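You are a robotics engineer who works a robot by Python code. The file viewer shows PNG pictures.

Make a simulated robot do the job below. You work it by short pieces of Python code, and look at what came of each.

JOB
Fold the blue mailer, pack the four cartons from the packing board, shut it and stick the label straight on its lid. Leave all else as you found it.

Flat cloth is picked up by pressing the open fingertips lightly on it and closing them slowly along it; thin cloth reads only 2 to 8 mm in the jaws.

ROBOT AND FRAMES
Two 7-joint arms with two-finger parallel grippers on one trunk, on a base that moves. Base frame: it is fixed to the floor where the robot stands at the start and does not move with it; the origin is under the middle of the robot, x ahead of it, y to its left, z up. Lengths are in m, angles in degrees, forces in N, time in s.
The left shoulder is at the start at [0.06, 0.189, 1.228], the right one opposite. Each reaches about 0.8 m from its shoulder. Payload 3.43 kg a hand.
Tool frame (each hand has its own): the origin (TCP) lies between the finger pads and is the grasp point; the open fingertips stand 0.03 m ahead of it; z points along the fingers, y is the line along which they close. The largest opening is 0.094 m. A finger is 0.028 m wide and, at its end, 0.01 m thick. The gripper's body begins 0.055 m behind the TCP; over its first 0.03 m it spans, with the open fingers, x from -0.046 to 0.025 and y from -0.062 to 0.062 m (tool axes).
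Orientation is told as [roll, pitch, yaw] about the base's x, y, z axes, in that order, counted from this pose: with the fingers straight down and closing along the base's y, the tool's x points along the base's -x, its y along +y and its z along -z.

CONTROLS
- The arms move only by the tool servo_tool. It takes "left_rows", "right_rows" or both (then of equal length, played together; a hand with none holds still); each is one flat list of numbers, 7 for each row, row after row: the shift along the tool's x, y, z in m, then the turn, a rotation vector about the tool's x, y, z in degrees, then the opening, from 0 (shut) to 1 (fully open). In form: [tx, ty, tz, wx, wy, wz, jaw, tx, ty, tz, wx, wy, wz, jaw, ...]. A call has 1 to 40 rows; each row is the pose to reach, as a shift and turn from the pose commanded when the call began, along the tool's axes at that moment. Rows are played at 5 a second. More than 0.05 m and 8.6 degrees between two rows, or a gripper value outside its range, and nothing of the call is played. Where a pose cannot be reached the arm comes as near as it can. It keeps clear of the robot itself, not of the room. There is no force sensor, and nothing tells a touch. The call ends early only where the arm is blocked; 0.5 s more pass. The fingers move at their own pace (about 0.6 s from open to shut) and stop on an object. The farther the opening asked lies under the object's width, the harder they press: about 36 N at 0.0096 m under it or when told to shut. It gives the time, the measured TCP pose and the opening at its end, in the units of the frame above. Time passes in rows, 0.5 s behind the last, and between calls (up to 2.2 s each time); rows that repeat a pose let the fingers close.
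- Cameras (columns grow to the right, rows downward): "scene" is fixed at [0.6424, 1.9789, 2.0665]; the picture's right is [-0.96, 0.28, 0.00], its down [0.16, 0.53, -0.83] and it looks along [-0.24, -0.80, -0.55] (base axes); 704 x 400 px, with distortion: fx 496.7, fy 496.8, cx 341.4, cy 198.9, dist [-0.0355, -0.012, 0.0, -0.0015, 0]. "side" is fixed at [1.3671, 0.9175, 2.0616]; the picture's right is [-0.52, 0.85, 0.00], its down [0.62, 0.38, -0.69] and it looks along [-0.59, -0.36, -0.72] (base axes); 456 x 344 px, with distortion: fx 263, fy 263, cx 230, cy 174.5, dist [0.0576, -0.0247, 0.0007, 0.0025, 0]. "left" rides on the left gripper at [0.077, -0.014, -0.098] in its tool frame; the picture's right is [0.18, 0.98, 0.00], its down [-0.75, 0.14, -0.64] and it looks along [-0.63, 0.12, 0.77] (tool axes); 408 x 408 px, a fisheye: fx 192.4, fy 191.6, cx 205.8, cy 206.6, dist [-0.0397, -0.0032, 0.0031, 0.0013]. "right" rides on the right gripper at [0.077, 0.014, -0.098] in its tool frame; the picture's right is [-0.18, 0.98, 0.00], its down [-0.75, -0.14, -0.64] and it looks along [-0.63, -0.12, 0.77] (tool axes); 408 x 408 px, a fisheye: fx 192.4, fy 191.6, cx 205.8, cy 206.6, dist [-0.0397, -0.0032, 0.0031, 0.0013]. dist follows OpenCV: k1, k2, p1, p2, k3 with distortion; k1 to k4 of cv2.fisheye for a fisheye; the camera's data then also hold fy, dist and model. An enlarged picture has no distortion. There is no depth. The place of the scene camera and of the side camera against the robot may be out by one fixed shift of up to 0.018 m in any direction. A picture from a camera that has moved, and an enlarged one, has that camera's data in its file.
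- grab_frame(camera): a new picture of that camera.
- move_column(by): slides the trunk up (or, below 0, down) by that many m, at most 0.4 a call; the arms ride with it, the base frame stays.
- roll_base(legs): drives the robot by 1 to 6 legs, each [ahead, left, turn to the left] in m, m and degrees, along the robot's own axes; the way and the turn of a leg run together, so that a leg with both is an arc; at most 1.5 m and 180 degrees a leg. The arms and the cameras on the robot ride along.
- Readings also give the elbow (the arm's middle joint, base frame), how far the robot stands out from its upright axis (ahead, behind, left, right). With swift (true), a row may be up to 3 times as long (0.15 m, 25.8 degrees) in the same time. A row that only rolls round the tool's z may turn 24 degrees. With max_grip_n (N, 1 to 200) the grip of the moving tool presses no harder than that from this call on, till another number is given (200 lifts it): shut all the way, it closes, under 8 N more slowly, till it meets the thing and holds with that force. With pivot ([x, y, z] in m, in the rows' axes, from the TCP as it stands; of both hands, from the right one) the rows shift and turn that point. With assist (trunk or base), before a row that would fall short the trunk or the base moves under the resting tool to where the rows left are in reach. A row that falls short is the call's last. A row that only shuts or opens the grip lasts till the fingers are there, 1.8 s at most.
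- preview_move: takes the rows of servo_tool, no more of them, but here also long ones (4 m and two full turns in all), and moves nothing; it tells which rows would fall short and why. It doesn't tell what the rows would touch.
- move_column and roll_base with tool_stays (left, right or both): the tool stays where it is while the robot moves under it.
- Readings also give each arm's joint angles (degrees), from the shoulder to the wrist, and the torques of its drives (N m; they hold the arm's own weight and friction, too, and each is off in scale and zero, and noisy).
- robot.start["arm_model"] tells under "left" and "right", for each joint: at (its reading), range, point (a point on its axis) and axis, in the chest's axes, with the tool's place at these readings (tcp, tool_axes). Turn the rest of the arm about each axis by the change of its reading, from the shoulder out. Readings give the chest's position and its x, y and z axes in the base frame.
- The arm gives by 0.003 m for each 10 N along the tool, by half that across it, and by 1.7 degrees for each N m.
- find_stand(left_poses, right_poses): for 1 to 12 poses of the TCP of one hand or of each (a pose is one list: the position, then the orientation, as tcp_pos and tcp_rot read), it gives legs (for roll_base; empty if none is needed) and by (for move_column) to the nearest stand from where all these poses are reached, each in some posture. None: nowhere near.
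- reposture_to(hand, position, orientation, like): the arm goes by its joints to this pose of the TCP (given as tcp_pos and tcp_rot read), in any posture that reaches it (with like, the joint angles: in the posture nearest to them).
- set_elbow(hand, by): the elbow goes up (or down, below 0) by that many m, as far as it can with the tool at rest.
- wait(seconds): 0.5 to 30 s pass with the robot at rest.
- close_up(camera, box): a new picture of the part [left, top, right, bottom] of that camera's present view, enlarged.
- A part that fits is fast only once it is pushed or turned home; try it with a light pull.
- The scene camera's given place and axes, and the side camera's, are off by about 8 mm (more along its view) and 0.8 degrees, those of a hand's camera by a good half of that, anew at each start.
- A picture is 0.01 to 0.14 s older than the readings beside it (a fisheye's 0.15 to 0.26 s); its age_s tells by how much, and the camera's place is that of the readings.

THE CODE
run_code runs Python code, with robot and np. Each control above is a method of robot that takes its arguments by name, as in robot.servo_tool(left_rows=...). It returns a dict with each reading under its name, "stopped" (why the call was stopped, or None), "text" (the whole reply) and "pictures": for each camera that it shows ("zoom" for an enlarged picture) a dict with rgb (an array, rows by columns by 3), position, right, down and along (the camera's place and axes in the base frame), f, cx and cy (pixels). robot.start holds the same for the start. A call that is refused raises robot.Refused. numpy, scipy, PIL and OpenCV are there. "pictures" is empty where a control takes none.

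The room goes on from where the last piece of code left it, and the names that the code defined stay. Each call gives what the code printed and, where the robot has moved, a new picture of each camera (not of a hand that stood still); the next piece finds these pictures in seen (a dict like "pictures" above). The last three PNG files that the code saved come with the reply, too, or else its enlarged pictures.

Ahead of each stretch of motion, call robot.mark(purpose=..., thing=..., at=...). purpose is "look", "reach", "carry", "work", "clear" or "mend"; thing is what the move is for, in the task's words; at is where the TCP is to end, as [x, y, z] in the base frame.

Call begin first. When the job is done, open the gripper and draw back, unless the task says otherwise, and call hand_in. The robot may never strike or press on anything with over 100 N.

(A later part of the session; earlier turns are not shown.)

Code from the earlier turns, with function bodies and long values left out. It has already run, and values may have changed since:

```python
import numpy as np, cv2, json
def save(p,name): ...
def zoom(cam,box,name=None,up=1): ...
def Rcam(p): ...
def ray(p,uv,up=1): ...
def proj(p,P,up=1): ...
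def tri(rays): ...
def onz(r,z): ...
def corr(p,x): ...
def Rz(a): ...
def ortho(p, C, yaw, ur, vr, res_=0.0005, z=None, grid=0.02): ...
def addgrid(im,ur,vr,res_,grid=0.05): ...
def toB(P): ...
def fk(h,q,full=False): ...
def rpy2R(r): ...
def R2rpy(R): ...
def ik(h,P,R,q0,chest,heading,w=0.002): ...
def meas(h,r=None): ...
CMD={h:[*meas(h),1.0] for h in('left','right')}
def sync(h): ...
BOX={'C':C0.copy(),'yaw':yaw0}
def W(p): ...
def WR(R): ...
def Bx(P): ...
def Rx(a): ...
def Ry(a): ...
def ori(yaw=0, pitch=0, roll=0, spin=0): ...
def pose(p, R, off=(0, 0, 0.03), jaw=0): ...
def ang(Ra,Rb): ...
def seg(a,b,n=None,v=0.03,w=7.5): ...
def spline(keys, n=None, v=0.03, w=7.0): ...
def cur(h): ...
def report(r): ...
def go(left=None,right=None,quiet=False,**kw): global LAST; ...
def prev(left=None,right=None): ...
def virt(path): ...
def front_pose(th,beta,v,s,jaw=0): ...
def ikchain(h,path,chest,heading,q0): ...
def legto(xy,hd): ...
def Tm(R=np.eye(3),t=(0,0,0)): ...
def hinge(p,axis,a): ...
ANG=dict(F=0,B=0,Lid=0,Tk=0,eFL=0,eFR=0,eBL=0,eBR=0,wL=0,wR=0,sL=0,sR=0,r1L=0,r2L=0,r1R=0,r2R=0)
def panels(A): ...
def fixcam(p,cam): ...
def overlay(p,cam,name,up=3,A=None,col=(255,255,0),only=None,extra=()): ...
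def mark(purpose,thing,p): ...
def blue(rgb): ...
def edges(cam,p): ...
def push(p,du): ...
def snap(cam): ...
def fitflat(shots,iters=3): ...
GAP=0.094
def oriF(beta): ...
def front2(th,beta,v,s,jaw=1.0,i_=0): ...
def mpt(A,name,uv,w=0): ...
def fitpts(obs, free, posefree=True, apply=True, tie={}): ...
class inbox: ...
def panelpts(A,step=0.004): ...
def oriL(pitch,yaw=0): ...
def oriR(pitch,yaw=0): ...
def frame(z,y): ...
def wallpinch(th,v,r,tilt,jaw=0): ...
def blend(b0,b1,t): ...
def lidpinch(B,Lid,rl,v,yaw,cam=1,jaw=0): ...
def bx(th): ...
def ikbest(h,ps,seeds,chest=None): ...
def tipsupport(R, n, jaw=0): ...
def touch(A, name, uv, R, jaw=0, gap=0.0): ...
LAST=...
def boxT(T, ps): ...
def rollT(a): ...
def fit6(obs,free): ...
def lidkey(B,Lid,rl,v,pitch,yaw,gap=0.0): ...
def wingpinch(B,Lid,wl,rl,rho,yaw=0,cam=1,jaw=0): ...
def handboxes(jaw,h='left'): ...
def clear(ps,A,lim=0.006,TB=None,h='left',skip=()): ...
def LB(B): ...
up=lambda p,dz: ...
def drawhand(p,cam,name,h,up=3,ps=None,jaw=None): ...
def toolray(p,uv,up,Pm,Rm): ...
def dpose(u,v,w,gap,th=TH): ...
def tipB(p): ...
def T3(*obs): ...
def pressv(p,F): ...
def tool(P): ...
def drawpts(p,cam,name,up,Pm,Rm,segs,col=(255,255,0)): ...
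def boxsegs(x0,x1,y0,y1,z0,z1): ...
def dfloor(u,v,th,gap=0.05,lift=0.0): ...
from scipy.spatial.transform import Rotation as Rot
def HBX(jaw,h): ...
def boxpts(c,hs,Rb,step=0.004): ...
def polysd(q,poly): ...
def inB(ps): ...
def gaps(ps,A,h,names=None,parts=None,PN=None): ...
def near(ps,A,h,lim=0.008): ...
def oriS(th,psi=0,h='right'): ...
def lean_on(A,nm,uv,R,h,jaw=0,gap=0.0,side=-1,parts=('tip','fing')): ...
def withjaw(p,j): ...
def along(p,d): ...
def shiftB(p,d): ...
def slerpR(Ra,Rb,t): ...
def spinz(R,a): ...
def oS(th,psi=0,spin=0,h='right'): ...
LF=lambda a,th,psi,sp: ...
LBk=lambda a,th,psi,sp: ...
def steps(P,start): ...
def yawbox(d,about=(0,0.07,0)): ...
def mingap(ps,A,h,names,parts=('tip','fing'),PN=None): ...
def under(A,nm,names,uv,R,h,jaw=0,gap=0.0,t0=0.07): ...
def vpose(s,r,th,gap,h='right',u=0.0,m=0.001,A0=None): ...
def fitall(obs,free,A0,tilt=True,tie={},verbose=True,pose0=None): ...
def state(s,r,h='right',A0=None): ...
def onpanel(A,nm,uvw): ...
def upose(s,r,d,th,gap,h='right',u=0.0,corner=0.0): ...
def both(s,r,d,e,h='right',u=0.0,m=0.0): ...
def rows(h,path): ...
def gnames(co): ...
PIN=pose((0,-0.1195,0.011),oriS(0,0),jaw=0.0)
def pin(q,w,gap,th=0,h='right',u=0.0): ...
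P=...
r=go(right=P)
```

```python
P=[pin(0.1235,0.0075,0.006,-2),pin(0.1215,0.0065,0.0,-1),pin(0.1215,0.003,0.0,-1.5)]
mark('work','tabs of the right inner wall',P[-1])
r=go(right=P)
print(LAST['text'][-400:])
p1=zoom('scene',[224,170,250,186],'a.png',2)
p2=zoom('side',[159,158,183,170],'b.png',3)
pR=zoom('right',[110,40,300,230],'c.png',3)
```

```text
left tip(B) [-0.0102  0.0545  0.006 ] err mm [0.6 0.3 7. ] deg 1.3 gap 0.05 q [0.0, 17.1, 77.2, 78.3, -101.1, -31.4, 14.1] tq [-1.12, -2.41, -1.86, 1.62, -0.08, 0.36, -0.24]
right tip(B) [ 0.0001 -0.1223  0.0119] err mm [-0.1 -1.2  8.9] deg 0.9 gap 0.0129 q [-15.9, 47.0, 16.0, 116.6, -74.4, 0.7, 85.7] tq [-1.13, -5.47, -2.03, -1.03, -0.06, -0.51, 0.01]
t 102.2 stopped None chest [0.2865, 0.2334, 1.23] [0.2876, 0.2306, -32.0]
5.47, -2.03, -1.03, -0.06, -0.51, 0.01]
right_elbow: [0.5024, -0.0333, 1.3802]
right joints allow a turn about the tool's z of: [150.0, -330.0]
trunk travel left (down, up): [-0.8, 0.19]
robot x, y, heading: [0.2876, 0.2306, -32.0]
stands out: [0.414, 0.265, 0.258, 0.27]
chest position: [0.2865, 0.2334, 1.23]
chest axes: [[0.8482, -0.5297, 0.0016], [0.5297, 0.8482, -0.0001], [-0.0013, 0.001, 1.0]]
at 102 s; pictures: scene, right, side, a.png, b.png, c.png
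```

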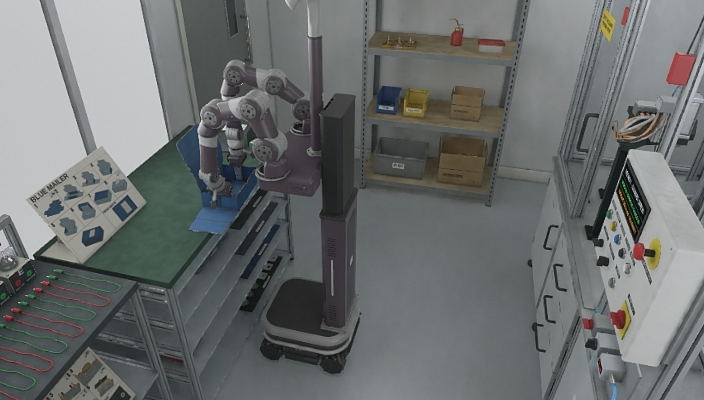

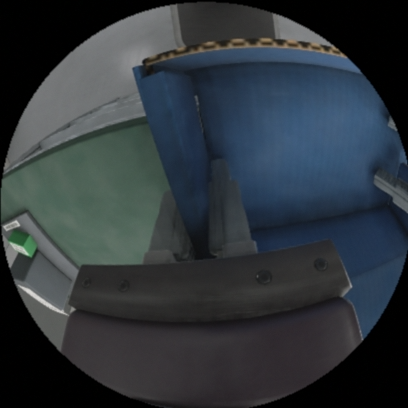

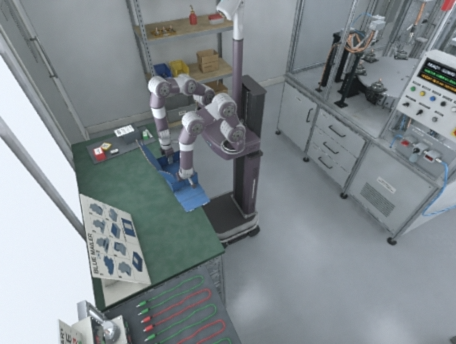

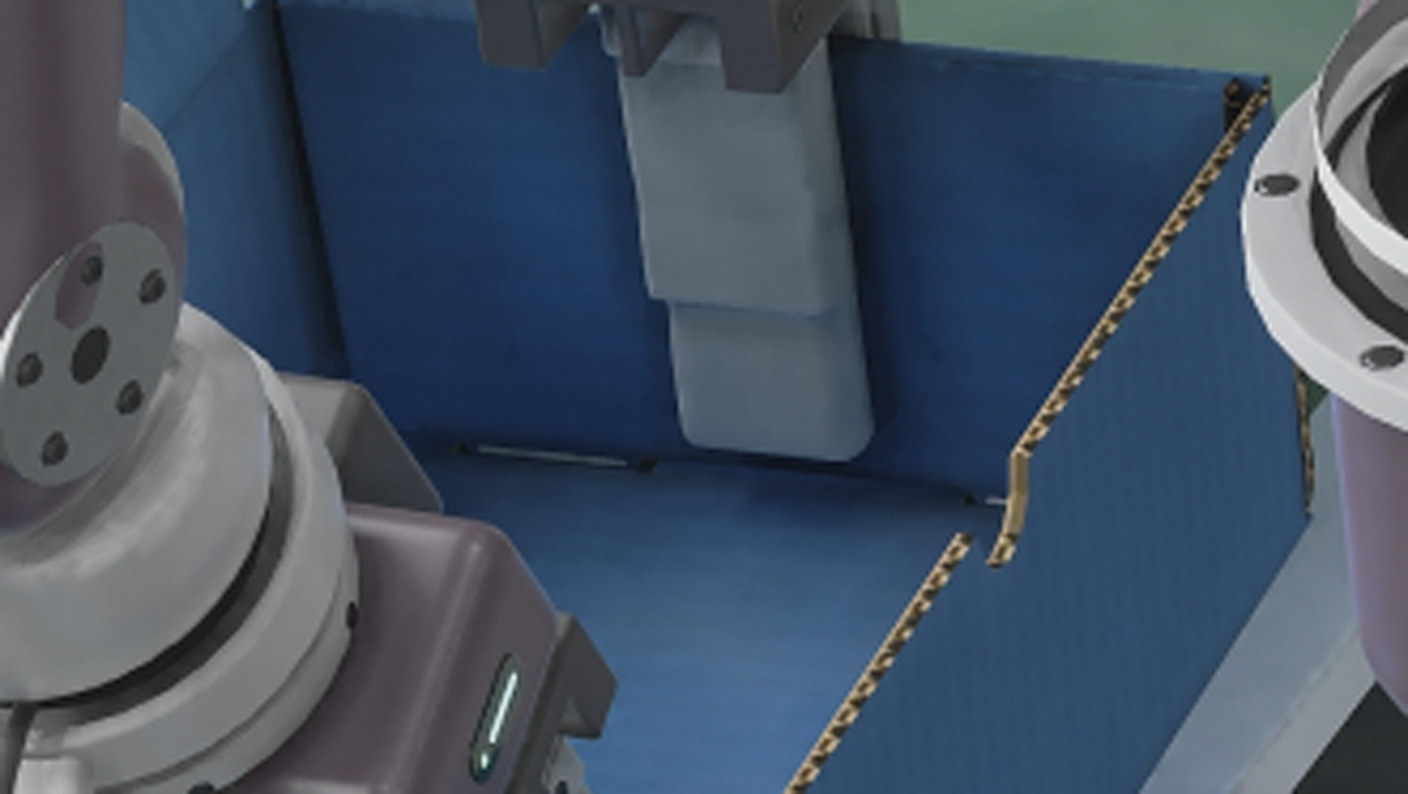

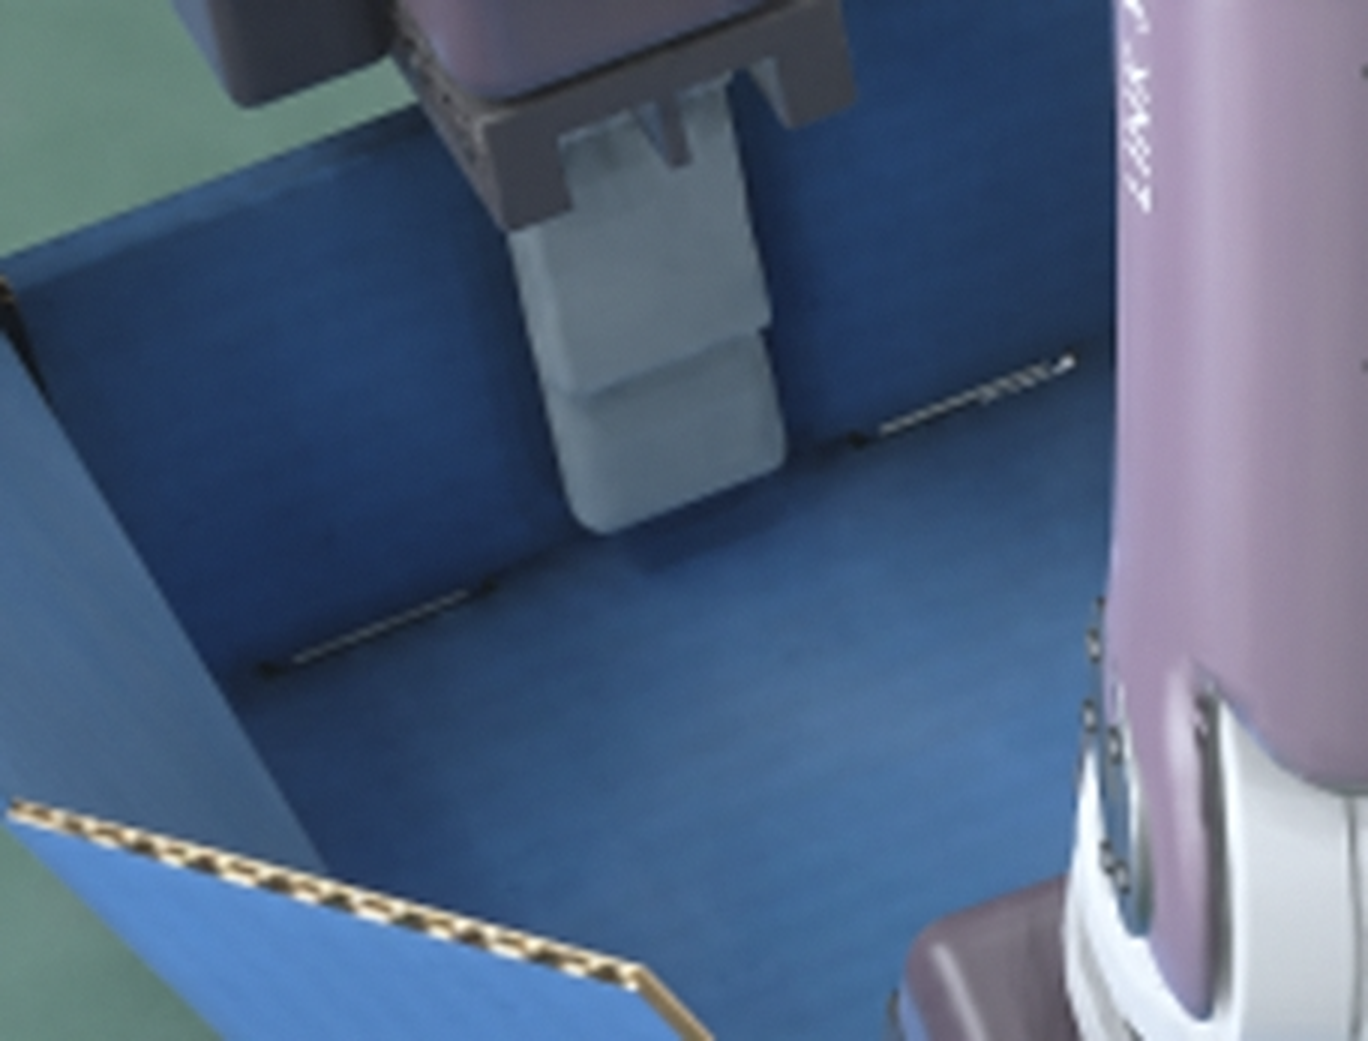

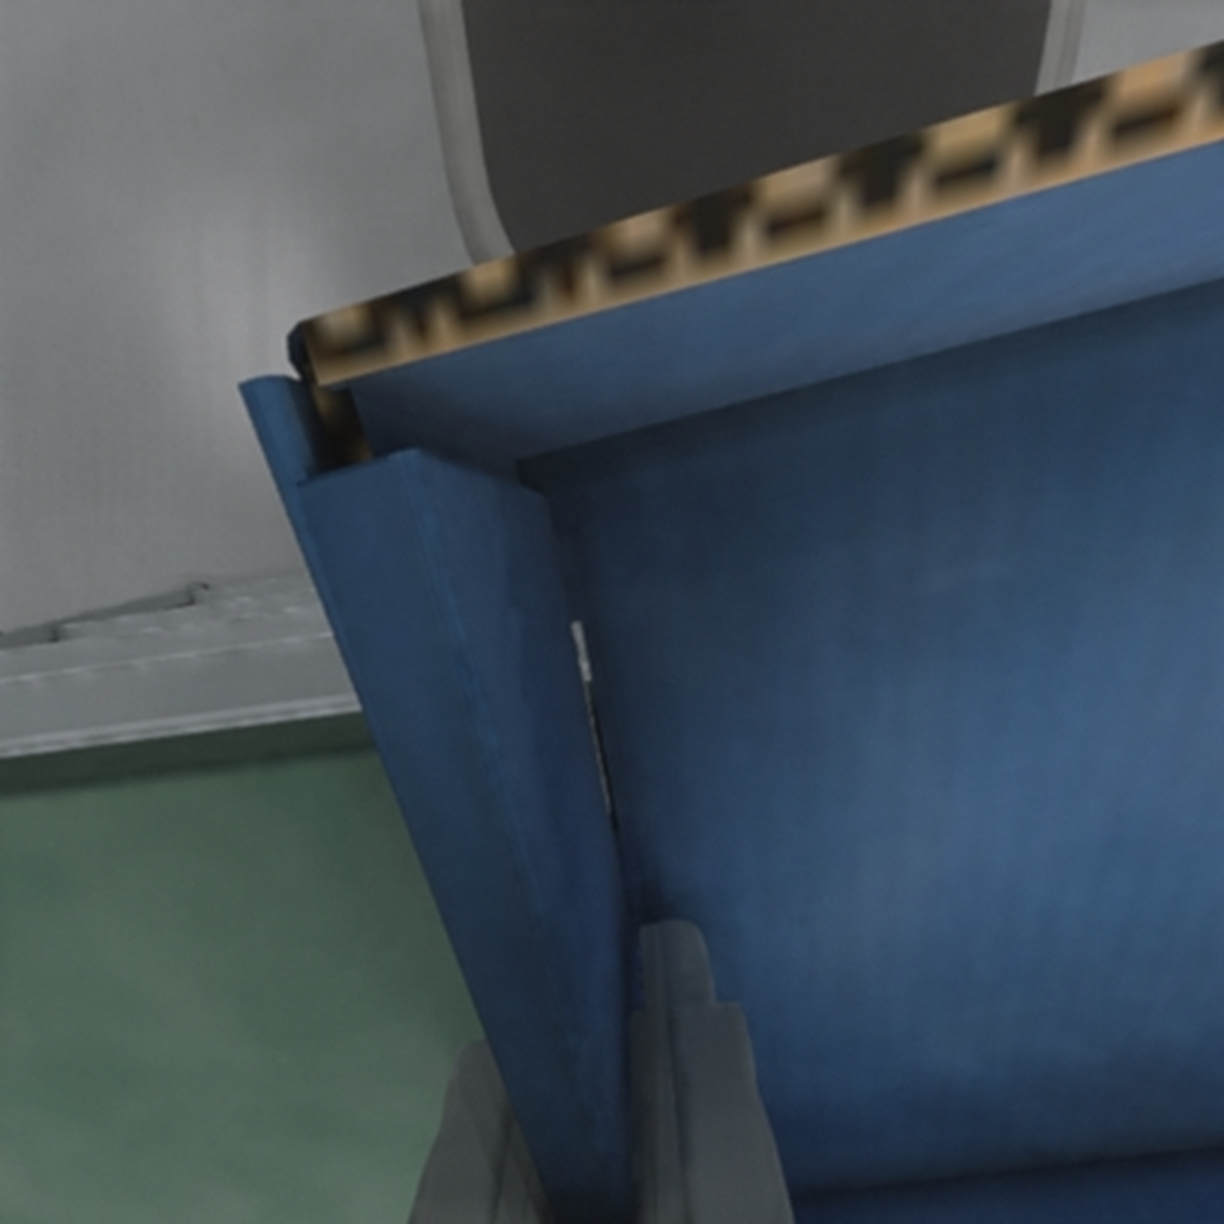

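```python
print(LAST['text']); print(LAST.keys())
pL=zoom('left',[200,150,270,230],'c.png',2)
p1=zoom('scene',[228,175,240,183],'a.png',2)
p2=zoom('side',[160,163,172,170],'b.png',2)
```

```text
time: 102.2
left_tcp_pos: [0.6146, 0.1272, 0.8956]
left_tcp_rot: [0.2, -30.7, -121.2]
left_finger_gap: 0.05
left_joint angles: [0.0, 17.1, 77.2, 78.3, -101.1, -31.4, 14.1]
left_joint torques: [-1.12, -2.41, -1.86, 1.62, -0.08, 0.36, -0.24]
left_elbow: [0.6094, 0.2541, 1.3338]
right_tcp_pos: [0.5349, -0.0474, 0.9057]
right_tcp_rot: [-0.7, -0.4, -27.3]
right_finger_gap: 0.0129
right_joint angles: [-15.9, 47.0, 16.0, 116.6, -74.4, 0.7, 85.7]
right_joint torques: [-1.13, -5.47, -2.03, -1.03, -0.06, -0.51, 0.01]
right_elbow: [0.5024, -0.0333, 1.3802]
right joints allow a turn about the tool's z of: [150.0, -330.0]
trunk travel left (down, up): [-0.8, 0.19]
robot x, y, heading: [0.2876, 0.2306, -32.0]
stands out: [0.414, 0.265, 0.258, 0.27]
chest position: [0.2865, 0.2334, 1.23]
chest axes: [[0.8482, -0.5297, 0.0016], [0.5297, 0.8482, -0.0001], [-0.0013, 0.001, 1.0]]
dict_keys(['stopped', 'text', 'time', 'left_tcp_pos', 'left_tcp_rot', 'left_finger_gap', 'left_joint angles', 'left_joint torques', 'left_elbow', 'right_tcp_pos', 'right_tcp_rot', 'right_finger_gap', 'right_joint angles', 'right_joint torques', 'right_elbow', "right joints allow a turn about the tool's z of", 'trunk travel left (down, up)', 'robot x, y, heading', 'stands out', 'chest position', 'chest axes', 'pictures'])
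at 102 s; pictures: c.png, a.png, b.png
```

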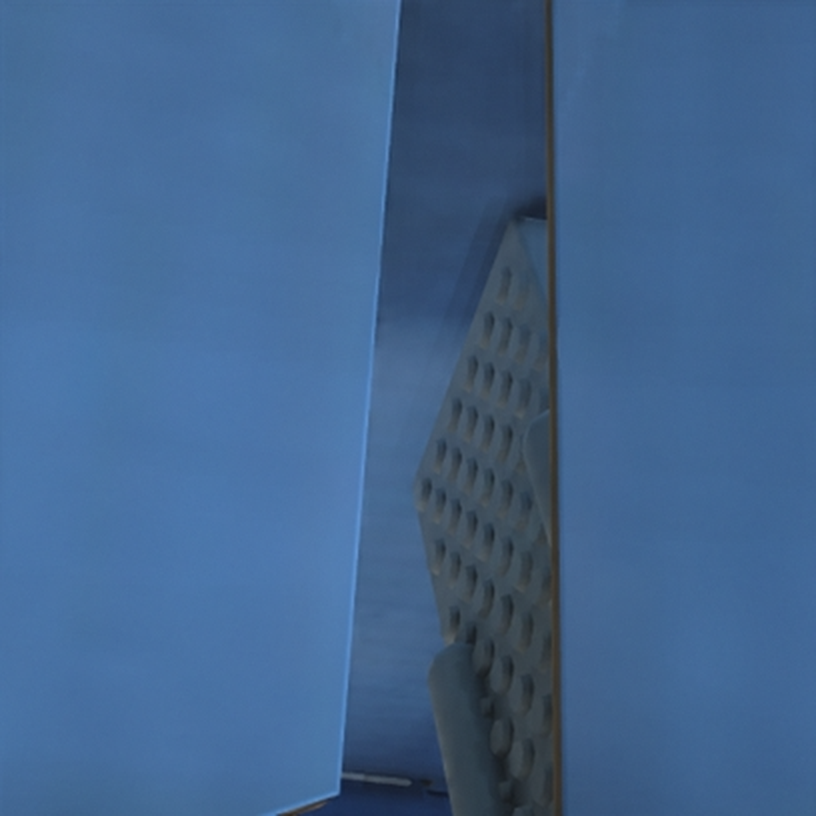

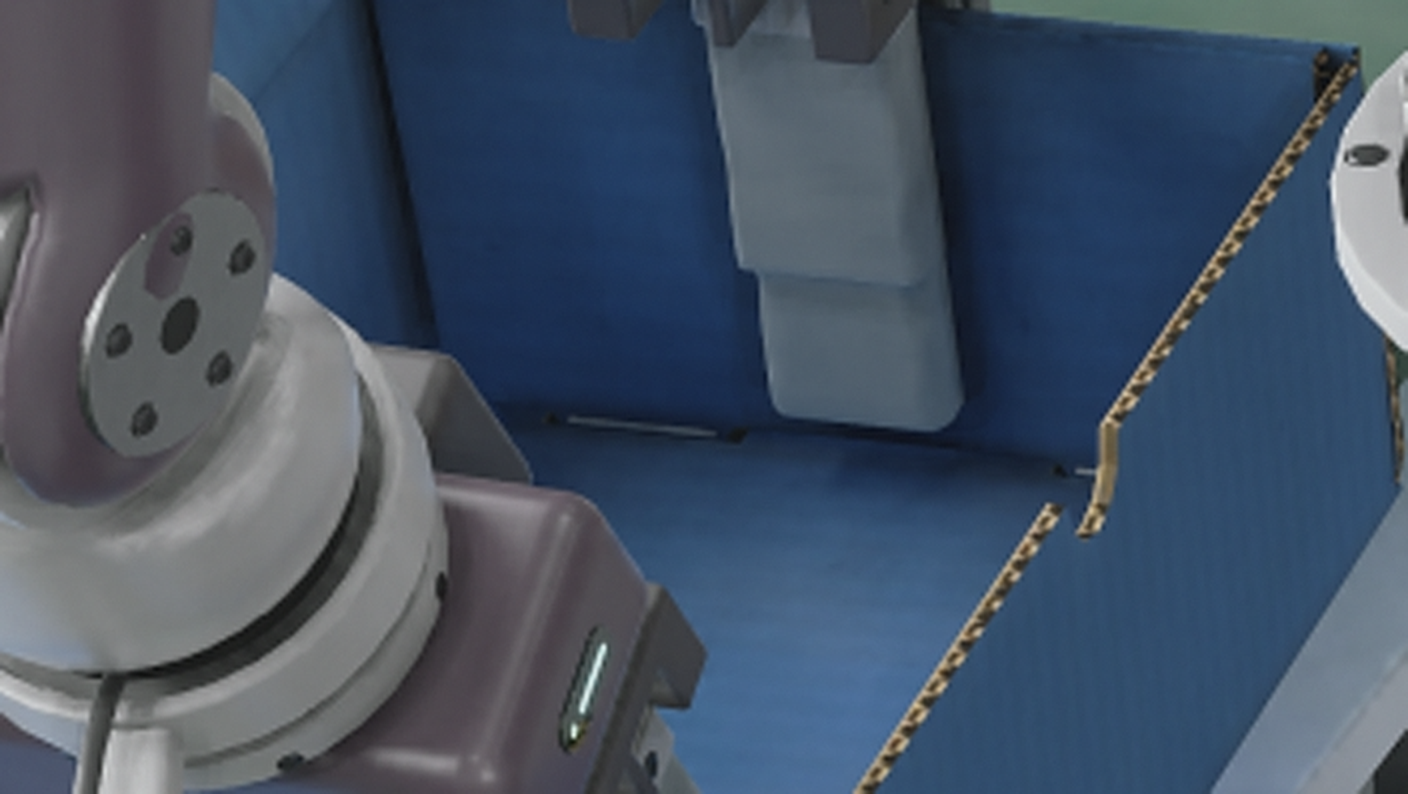

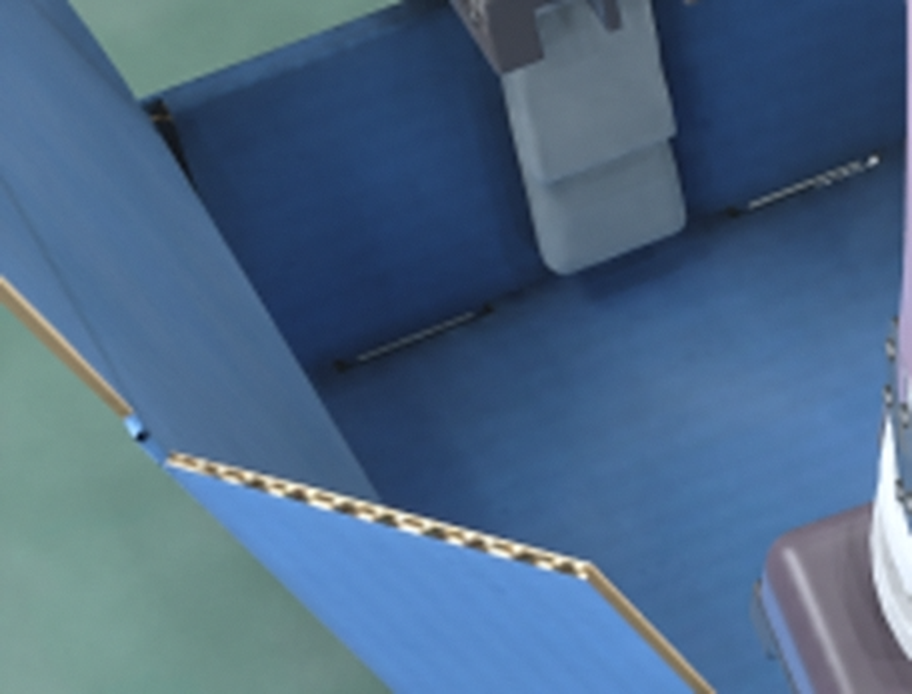

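```python
P=[pin(0.1255,0.003,0.0135,-1.5),pin(0.1275,0.0005,0.0135,-1.5)]
mark('work','tabs of the right inner wall',P[-1])
r=go(right=P)
pL=zoom('left',[200,150,270,230],'c.png',2)
p1=zoom('scene',[228,175,240,183],'a.png',2)
```

```text
STOPPED stopped in row 2 (left hand): the arm was blocked; the commanded pose is now the measured one
time: 103.2
left_tcp_pos: [0.615, 0.126, 0.8974]
left_tcp_rot: [0.1, -30.1, -121.1]
left_finger_gap: 0.05
left_joint angles: [-0.5, 15.7, 77.3, 79.6, -100.8, -30.6, 14.2]
left_joint torques: [0.55, -6.9, -5.02, -0.31, 0.02, -0.55, -0.29]
left_elbow: [0.6071, 0.2539, 1.3391]
right_tcp_pos: [0.5364, -0.0496, 0.8941]
right_tcp_rot: [-0.9, 0.1, -27.4]
right_finger_gap: 0.0141
right_joint angles: [-15.5, 45.7, 21.2, 112.9, -75.0, 1.0, 85.9]
right_joint torques: [-0.1, -12.86, -6.2, -0.17, -0.1, -0.05, 0.04]
right_elbow: [0.5009, -0.037, 1.3705]
right joints allow a turn about the tool's z of: [150.0, -340.0]
trunk travel left (down, up): [-0.802, 0.188]
robot x, y, heading: [0.2877, 0.2308, -32.0]
stands out: [0.418, 0.265, 0.258, 0.269]
chest position: [0.2906, 0.2314, 1.2292]
chest axes: [[0.8483, -0.5295, -0.0016], [0.5295, 0.8483, -0.0001], [0.0014, -0.0008, 1.0]]
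stopped in row 2 (left hand): the arm was blocked; the commanded pose is now the measured one
left tip(B) [-0.0093  0.0539  0.0076] err mm [ 1.5 -0.6  8.8] deg 1.9 gap 0.05 q [-0.5, 15.7, 77.3, 79.6, -100.8, -30.6, 14.2] tq [0.55, -6.9, -5.02, -0.31, 0.02, -0.55, -0.29]
right tip(B) [ 0.0022 -0.1236  0.0003] err mm [ 2.2  3.6 -0.2] deg 0.6 gap 0.0141 q [-15.5, 45.7, 21.2, 112.9, -75.0, 1.0, 85.9] tq [-0.1, -12.86, -6.2, -0.17, -0.1, -0.05, 0.04]
t 103.2 stopped stopped in row 2 (left hand): the arm was blocked; the commanded pose is now the measured one chest [0.2906, 0.2314, 1.2292] [0.2877, 0.2308, -32.0]
at 103 s; pictures: scene, right, side, c.png, a.png
```

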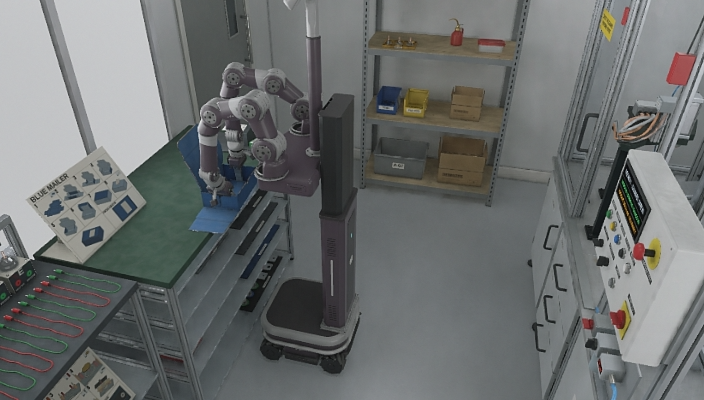

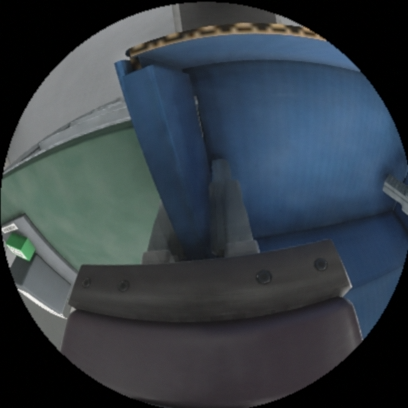

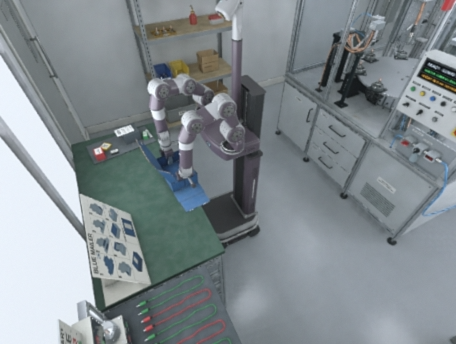

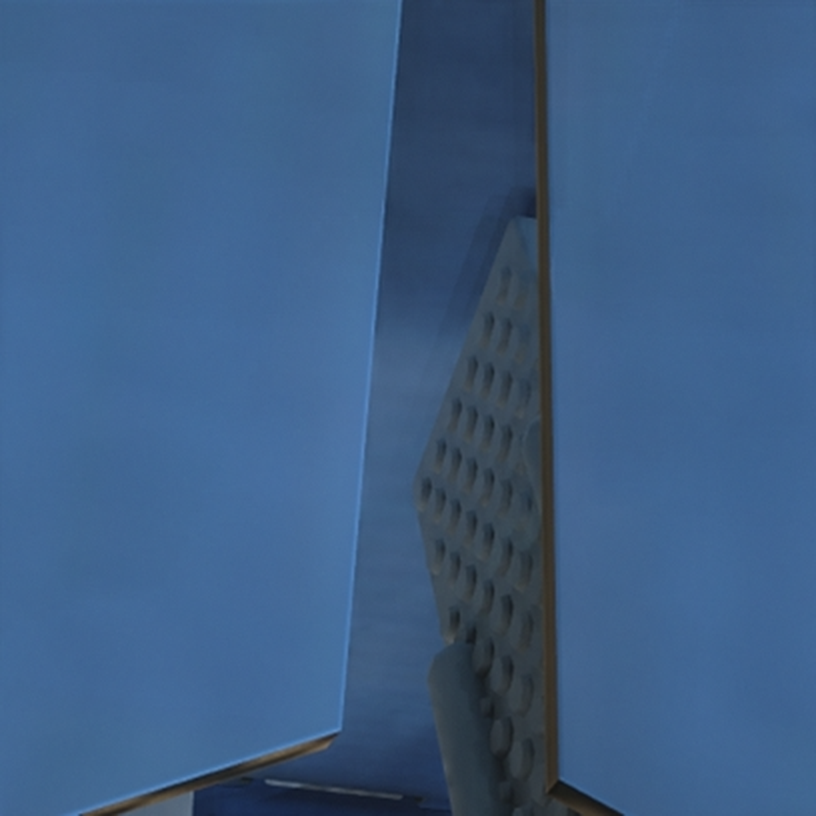

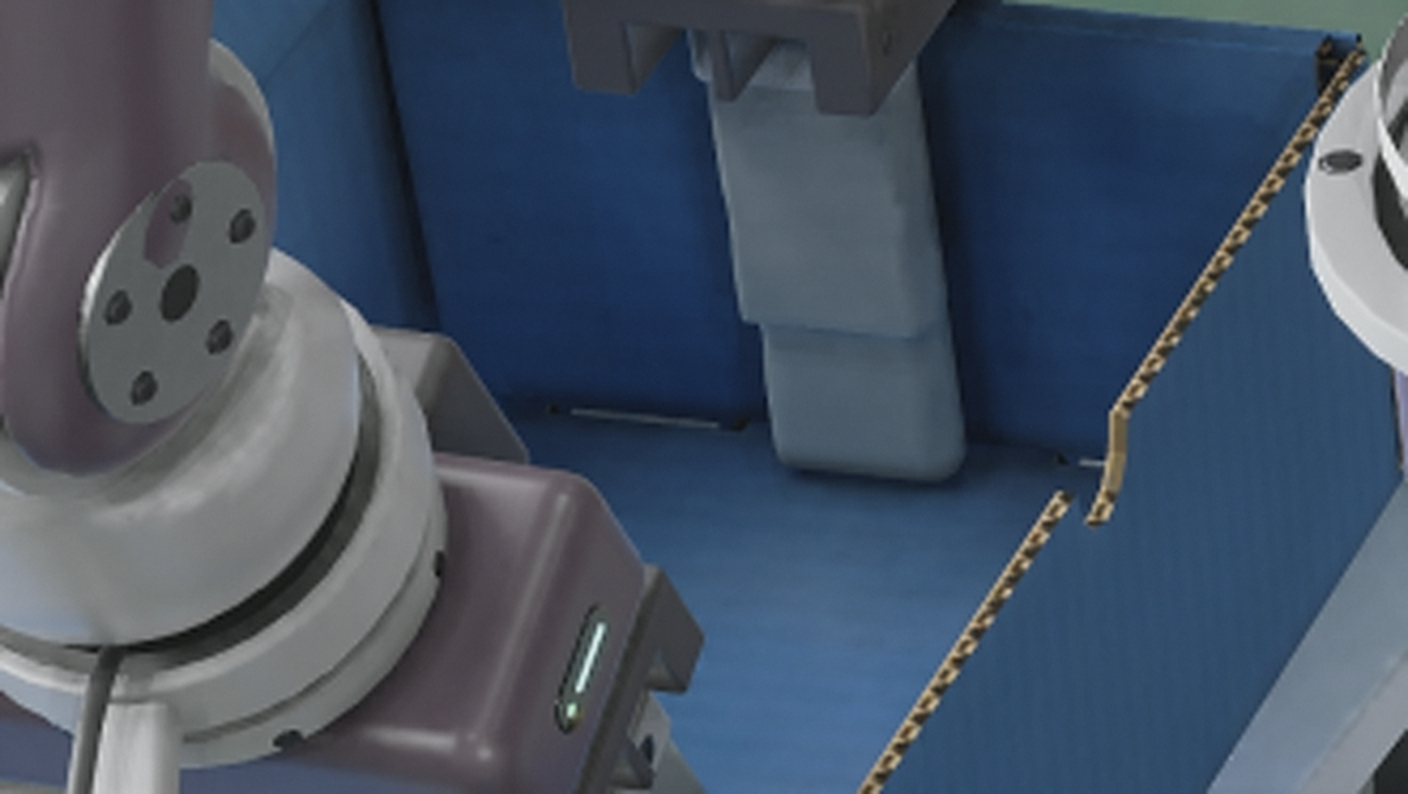

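```python
for h,j in (('left',0.05/GAP),('right',0.0135/GAP)): CMD[h]=(*meas(h),j)
print(type(cur('left')),tipB(cur('left')),tipB(cur('right')))
BOX['C']=W(np.array([0,-0.0025,0]))
ANG.update(sR=90,r1R=90,r2R=90,eFR=90,eBR=90,eFL=86,eBL=86,F=86,B=86)
def uplean(s,r,d,u,th,psi,gap,h):
    S='R' if h=='right' else 'L'; sg=-1 if h=='right' else 1
    A=state(s,r,h); PN=panels(A); T=PN['i'+S][1]; c=onpanel(A,'i'+S,(u,sg*(0.207+d),-0.0015)); n=-T[:3,2]; t=0.07; R=oriS(th,psi,h)
    for _ in range(40):
        ps=pose(c+n*t,R,off=(0,-sg*(gap/2+0.0045),0.03),jaw=gap/GAP); dd=mingap(ps,A,h,['i'+S,'r'+S,'s'+S],PN=PN)
        if abs(dd)<1e-4: break
        t-=dd
    return ps,A
fl=lambda D:{k:float(v) for k,v in D.items()}
LS=[(0,0,0.012,-0.069,57,43,0),(8,6,0.014,-0.069,58,42,0),(18,13,0.018,-0.066,59,38,0),(29,21,0.023,-0.057,60,32,0.004),(40,28,0.027,-0.043,61,25,0.016),(51,35,0.030,-0.027,62,17,0.030),(62,42,0.032,-0.012,62,9,0.044),(73,48,0.033,-0.002,62,2,0.056),(83,53,0.034,0,61,0,0.064)]
LR=[]
for a in LS:
    ps,A=uplean(*a,'left'); LR.append(ps); print(a,tipB(ps),fl(near(ps,A,'left',0.012)))
c0=cur('left')
preL=shiftB(LR[0],(0,0,-0.004))
Rb0=inB(c0)[1]; Rb1=oriS(57,43,'left'); print(np.degrees(Rot.from_matrix(Rb0.T@Rb1).as_rotvec()))
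keys=[c0,along(c0,-0.045),pose((-0.010,0.103,0.092),slerpR(Rb0,Rb1,0.06),jaw=0.35),pose((-0.016,0.150,0.098),slerpR(Rb0,Rb1,0.22),jaw=0.15),pose((-0.04,0.205,0.062),slerpR(Rb0,Rb1,0.5),jaw=0),pose((-0.088,0.240,0.025),slerpR(Rb0,Rb1,0.8),jaw=0),pose((-0.106,0.243,-0.012),slerpR(Rb0,Rb1,0.96),jaw=0),pose((-0.094,0.232,-0.036),Rb1),preL]
apL=spline(keys,v=0.04,w=7.6)
print(len(apL),steps(apL,c0))
for p in apL: print(tipB(p),fl(near(p,ANG,'left',0.008)))
print(prev(left=apL+LR[1:]))
```

```text
<class 'tuple'> [-0.0093  0.0539  0.0076] [ 0.0022 -0.1236  0.0003]
(0, 0, 0.012, -0.069, 57, 43, 0) [-0.0707  0.2208 -0.0347] {'iL/tip': 9.4, 'iL/fing': 0.0}
(8, 6, 0.014, -0.069, 58, 42, 0) [-0.0706  0.2267 -0.0106] {'iL/tip': 7.6, 'iL/fing': 0.0}
(18, 13, 0.018, -0.066, 59, 38, 0) [-0.0674  0.2267  0.0193] {'rL/tip': 11.9, 'iL/tip': 3.2, 'iL/fing': -0.0}
(29, 21, 0.023, -0.057, 60, 32, 0.004) [-0.0587  0.2217  0.0454] {'iL/tip': -0.0, 'iL/fing': 2.3}
(40, 28, 0.027, -0.043, 61, 25, 0.016) [-0.0456  0.211   0.0642] {'iL/tip': 0.0, 'iL/fing': 10.0}
(51, 35, 0.03, -0.027, 62, 17, 0.03) [-0.0297  0.1925  0.0773] {'iL/tip': -0.0}
(62, 42, 0.032, -0.012, 62, 9, 0.044) [-0.0139  0.1689  0.0826] {'iL/tip': 0.0}
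(73, 48, 0.033, -0.002, 62, 2, 0.056) [-0.0025  0.1369  0.0756] {'sL/tip': 9.1, 'iL/tip': 0.0}
(83, 53, 0.034, 0, 61, 0, 0.064) [-0.      0.125   0.0758] {'sL/tip': 10.4, 'iL/tip': -0.0}
[  -6.0641  -49.2145 -119.5212]
21 (np.float64(0.04125910632981038), np.float64(6.91487636063884))
[-0.0078  0.0747  0.0391] {'eFL/fing': 6.0}
[-0.0087  0.0921  0.0766] {}
[-0.0105  0.1088  0.0931] {}
[-0.0115  0.1257  0.0957] {}
[-0.0133  0.1415  0.0973] {}
[-0.018   0.1542  0.0979] {}
[-0.0231  0.1655  0.0943] {}
[-0.0279  0.1762  0.0872] {}
[-0.0324  0.1865  0.0781] {}
[-0.0365  0.1965  0.0689] {}
[-0.0405  0.2061  0.0612] {}
[-0.0465  0.2151  0.055 ] {}
[-0.0553  0.223   0.0492] {}
[-0.0654  0.2296  0.0433] {}
[-0.0755  0.2349  0.0368] {}
[-0.0844  0.2387  0.0293] {}
[-0.0917  0.2409  0.0204] {}
[-0.0998  0.242   0.0102] {}
[-0.1055  0.2426 -0.0034] {}
[-0.0998  0.2371 -0.0294] {}
[-0.0707  0.2208 -0.0387] {'iL/fing': 2.9}
every row is in reach
at 103 s; pictures: scene, side
```

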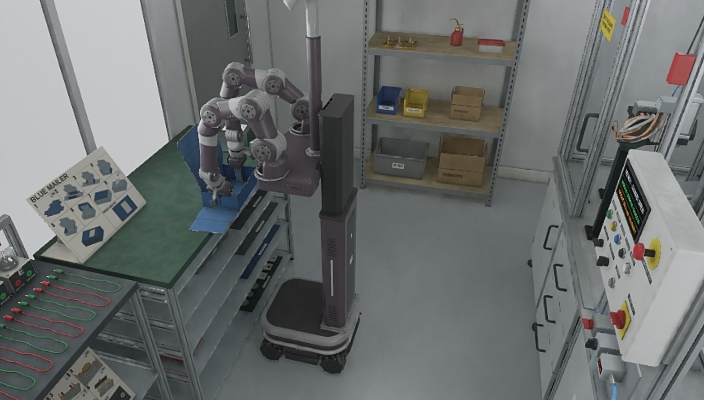

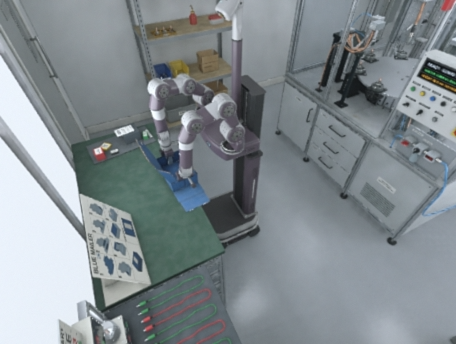

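```python
RH=withjaw(cur('right'),0.0)
Pl=[c0]+apL[:-2]+[pose((-0.103,0.240,-0.022),Rb1),pose((-0.090,0.231,-0.038),Rb1),preL]
print(steps(Pl,c0))
mark('reach','left side wall of the mailer',preL)
r=go(Pl,[RH]*len(Pl))
p1=zoom('scene',[160,130,280,235],'a.png',2)
p2=zoom('side',[115,120,215,215],'b.png',3)
pL=zoom('left',[40,40,368,330],'c.png',3)
overlay(pL,'left','c.png',3,ANG)
overlay(p1,'scene','a.png',2,ANG); overlay(p2,'side','b.png',3,ANG)
```

```text
(np.float64(0.04125910632981038), np.float64(8.56608338050567))
left tip(B) [-0.0698  0.2241 -0.0403] err mm [ 0.9  3.5 -1.8] deg 0.6 gap 0.0001 q [73.3, 53.0, 66.7, 81.7, -100.7, -50.7, 65.0] tq [0.56, -8.58, -2.6, 3.01, -0.4, -0.93, -0.24]
right tip(B) [ 0.0011 -0.1229  0.0001] err mm [-1.2 -1.8 -0.2] deg 0.3 gap 0.0132 q [-15.2, 45.6, 20.4, 113.8, -74.9, 0.7, 85.6] tq [-0.05, -12.14, -6.48, -0.22, -0.2, 0.25, -0.05]
t 109.0 stopped None chest [0.2895, 0.2324, 1.2276] [0.2877, 0.2308, -32.0]
at 109 s; pictures: scene, left, side, c.png, a.png, b.png
```

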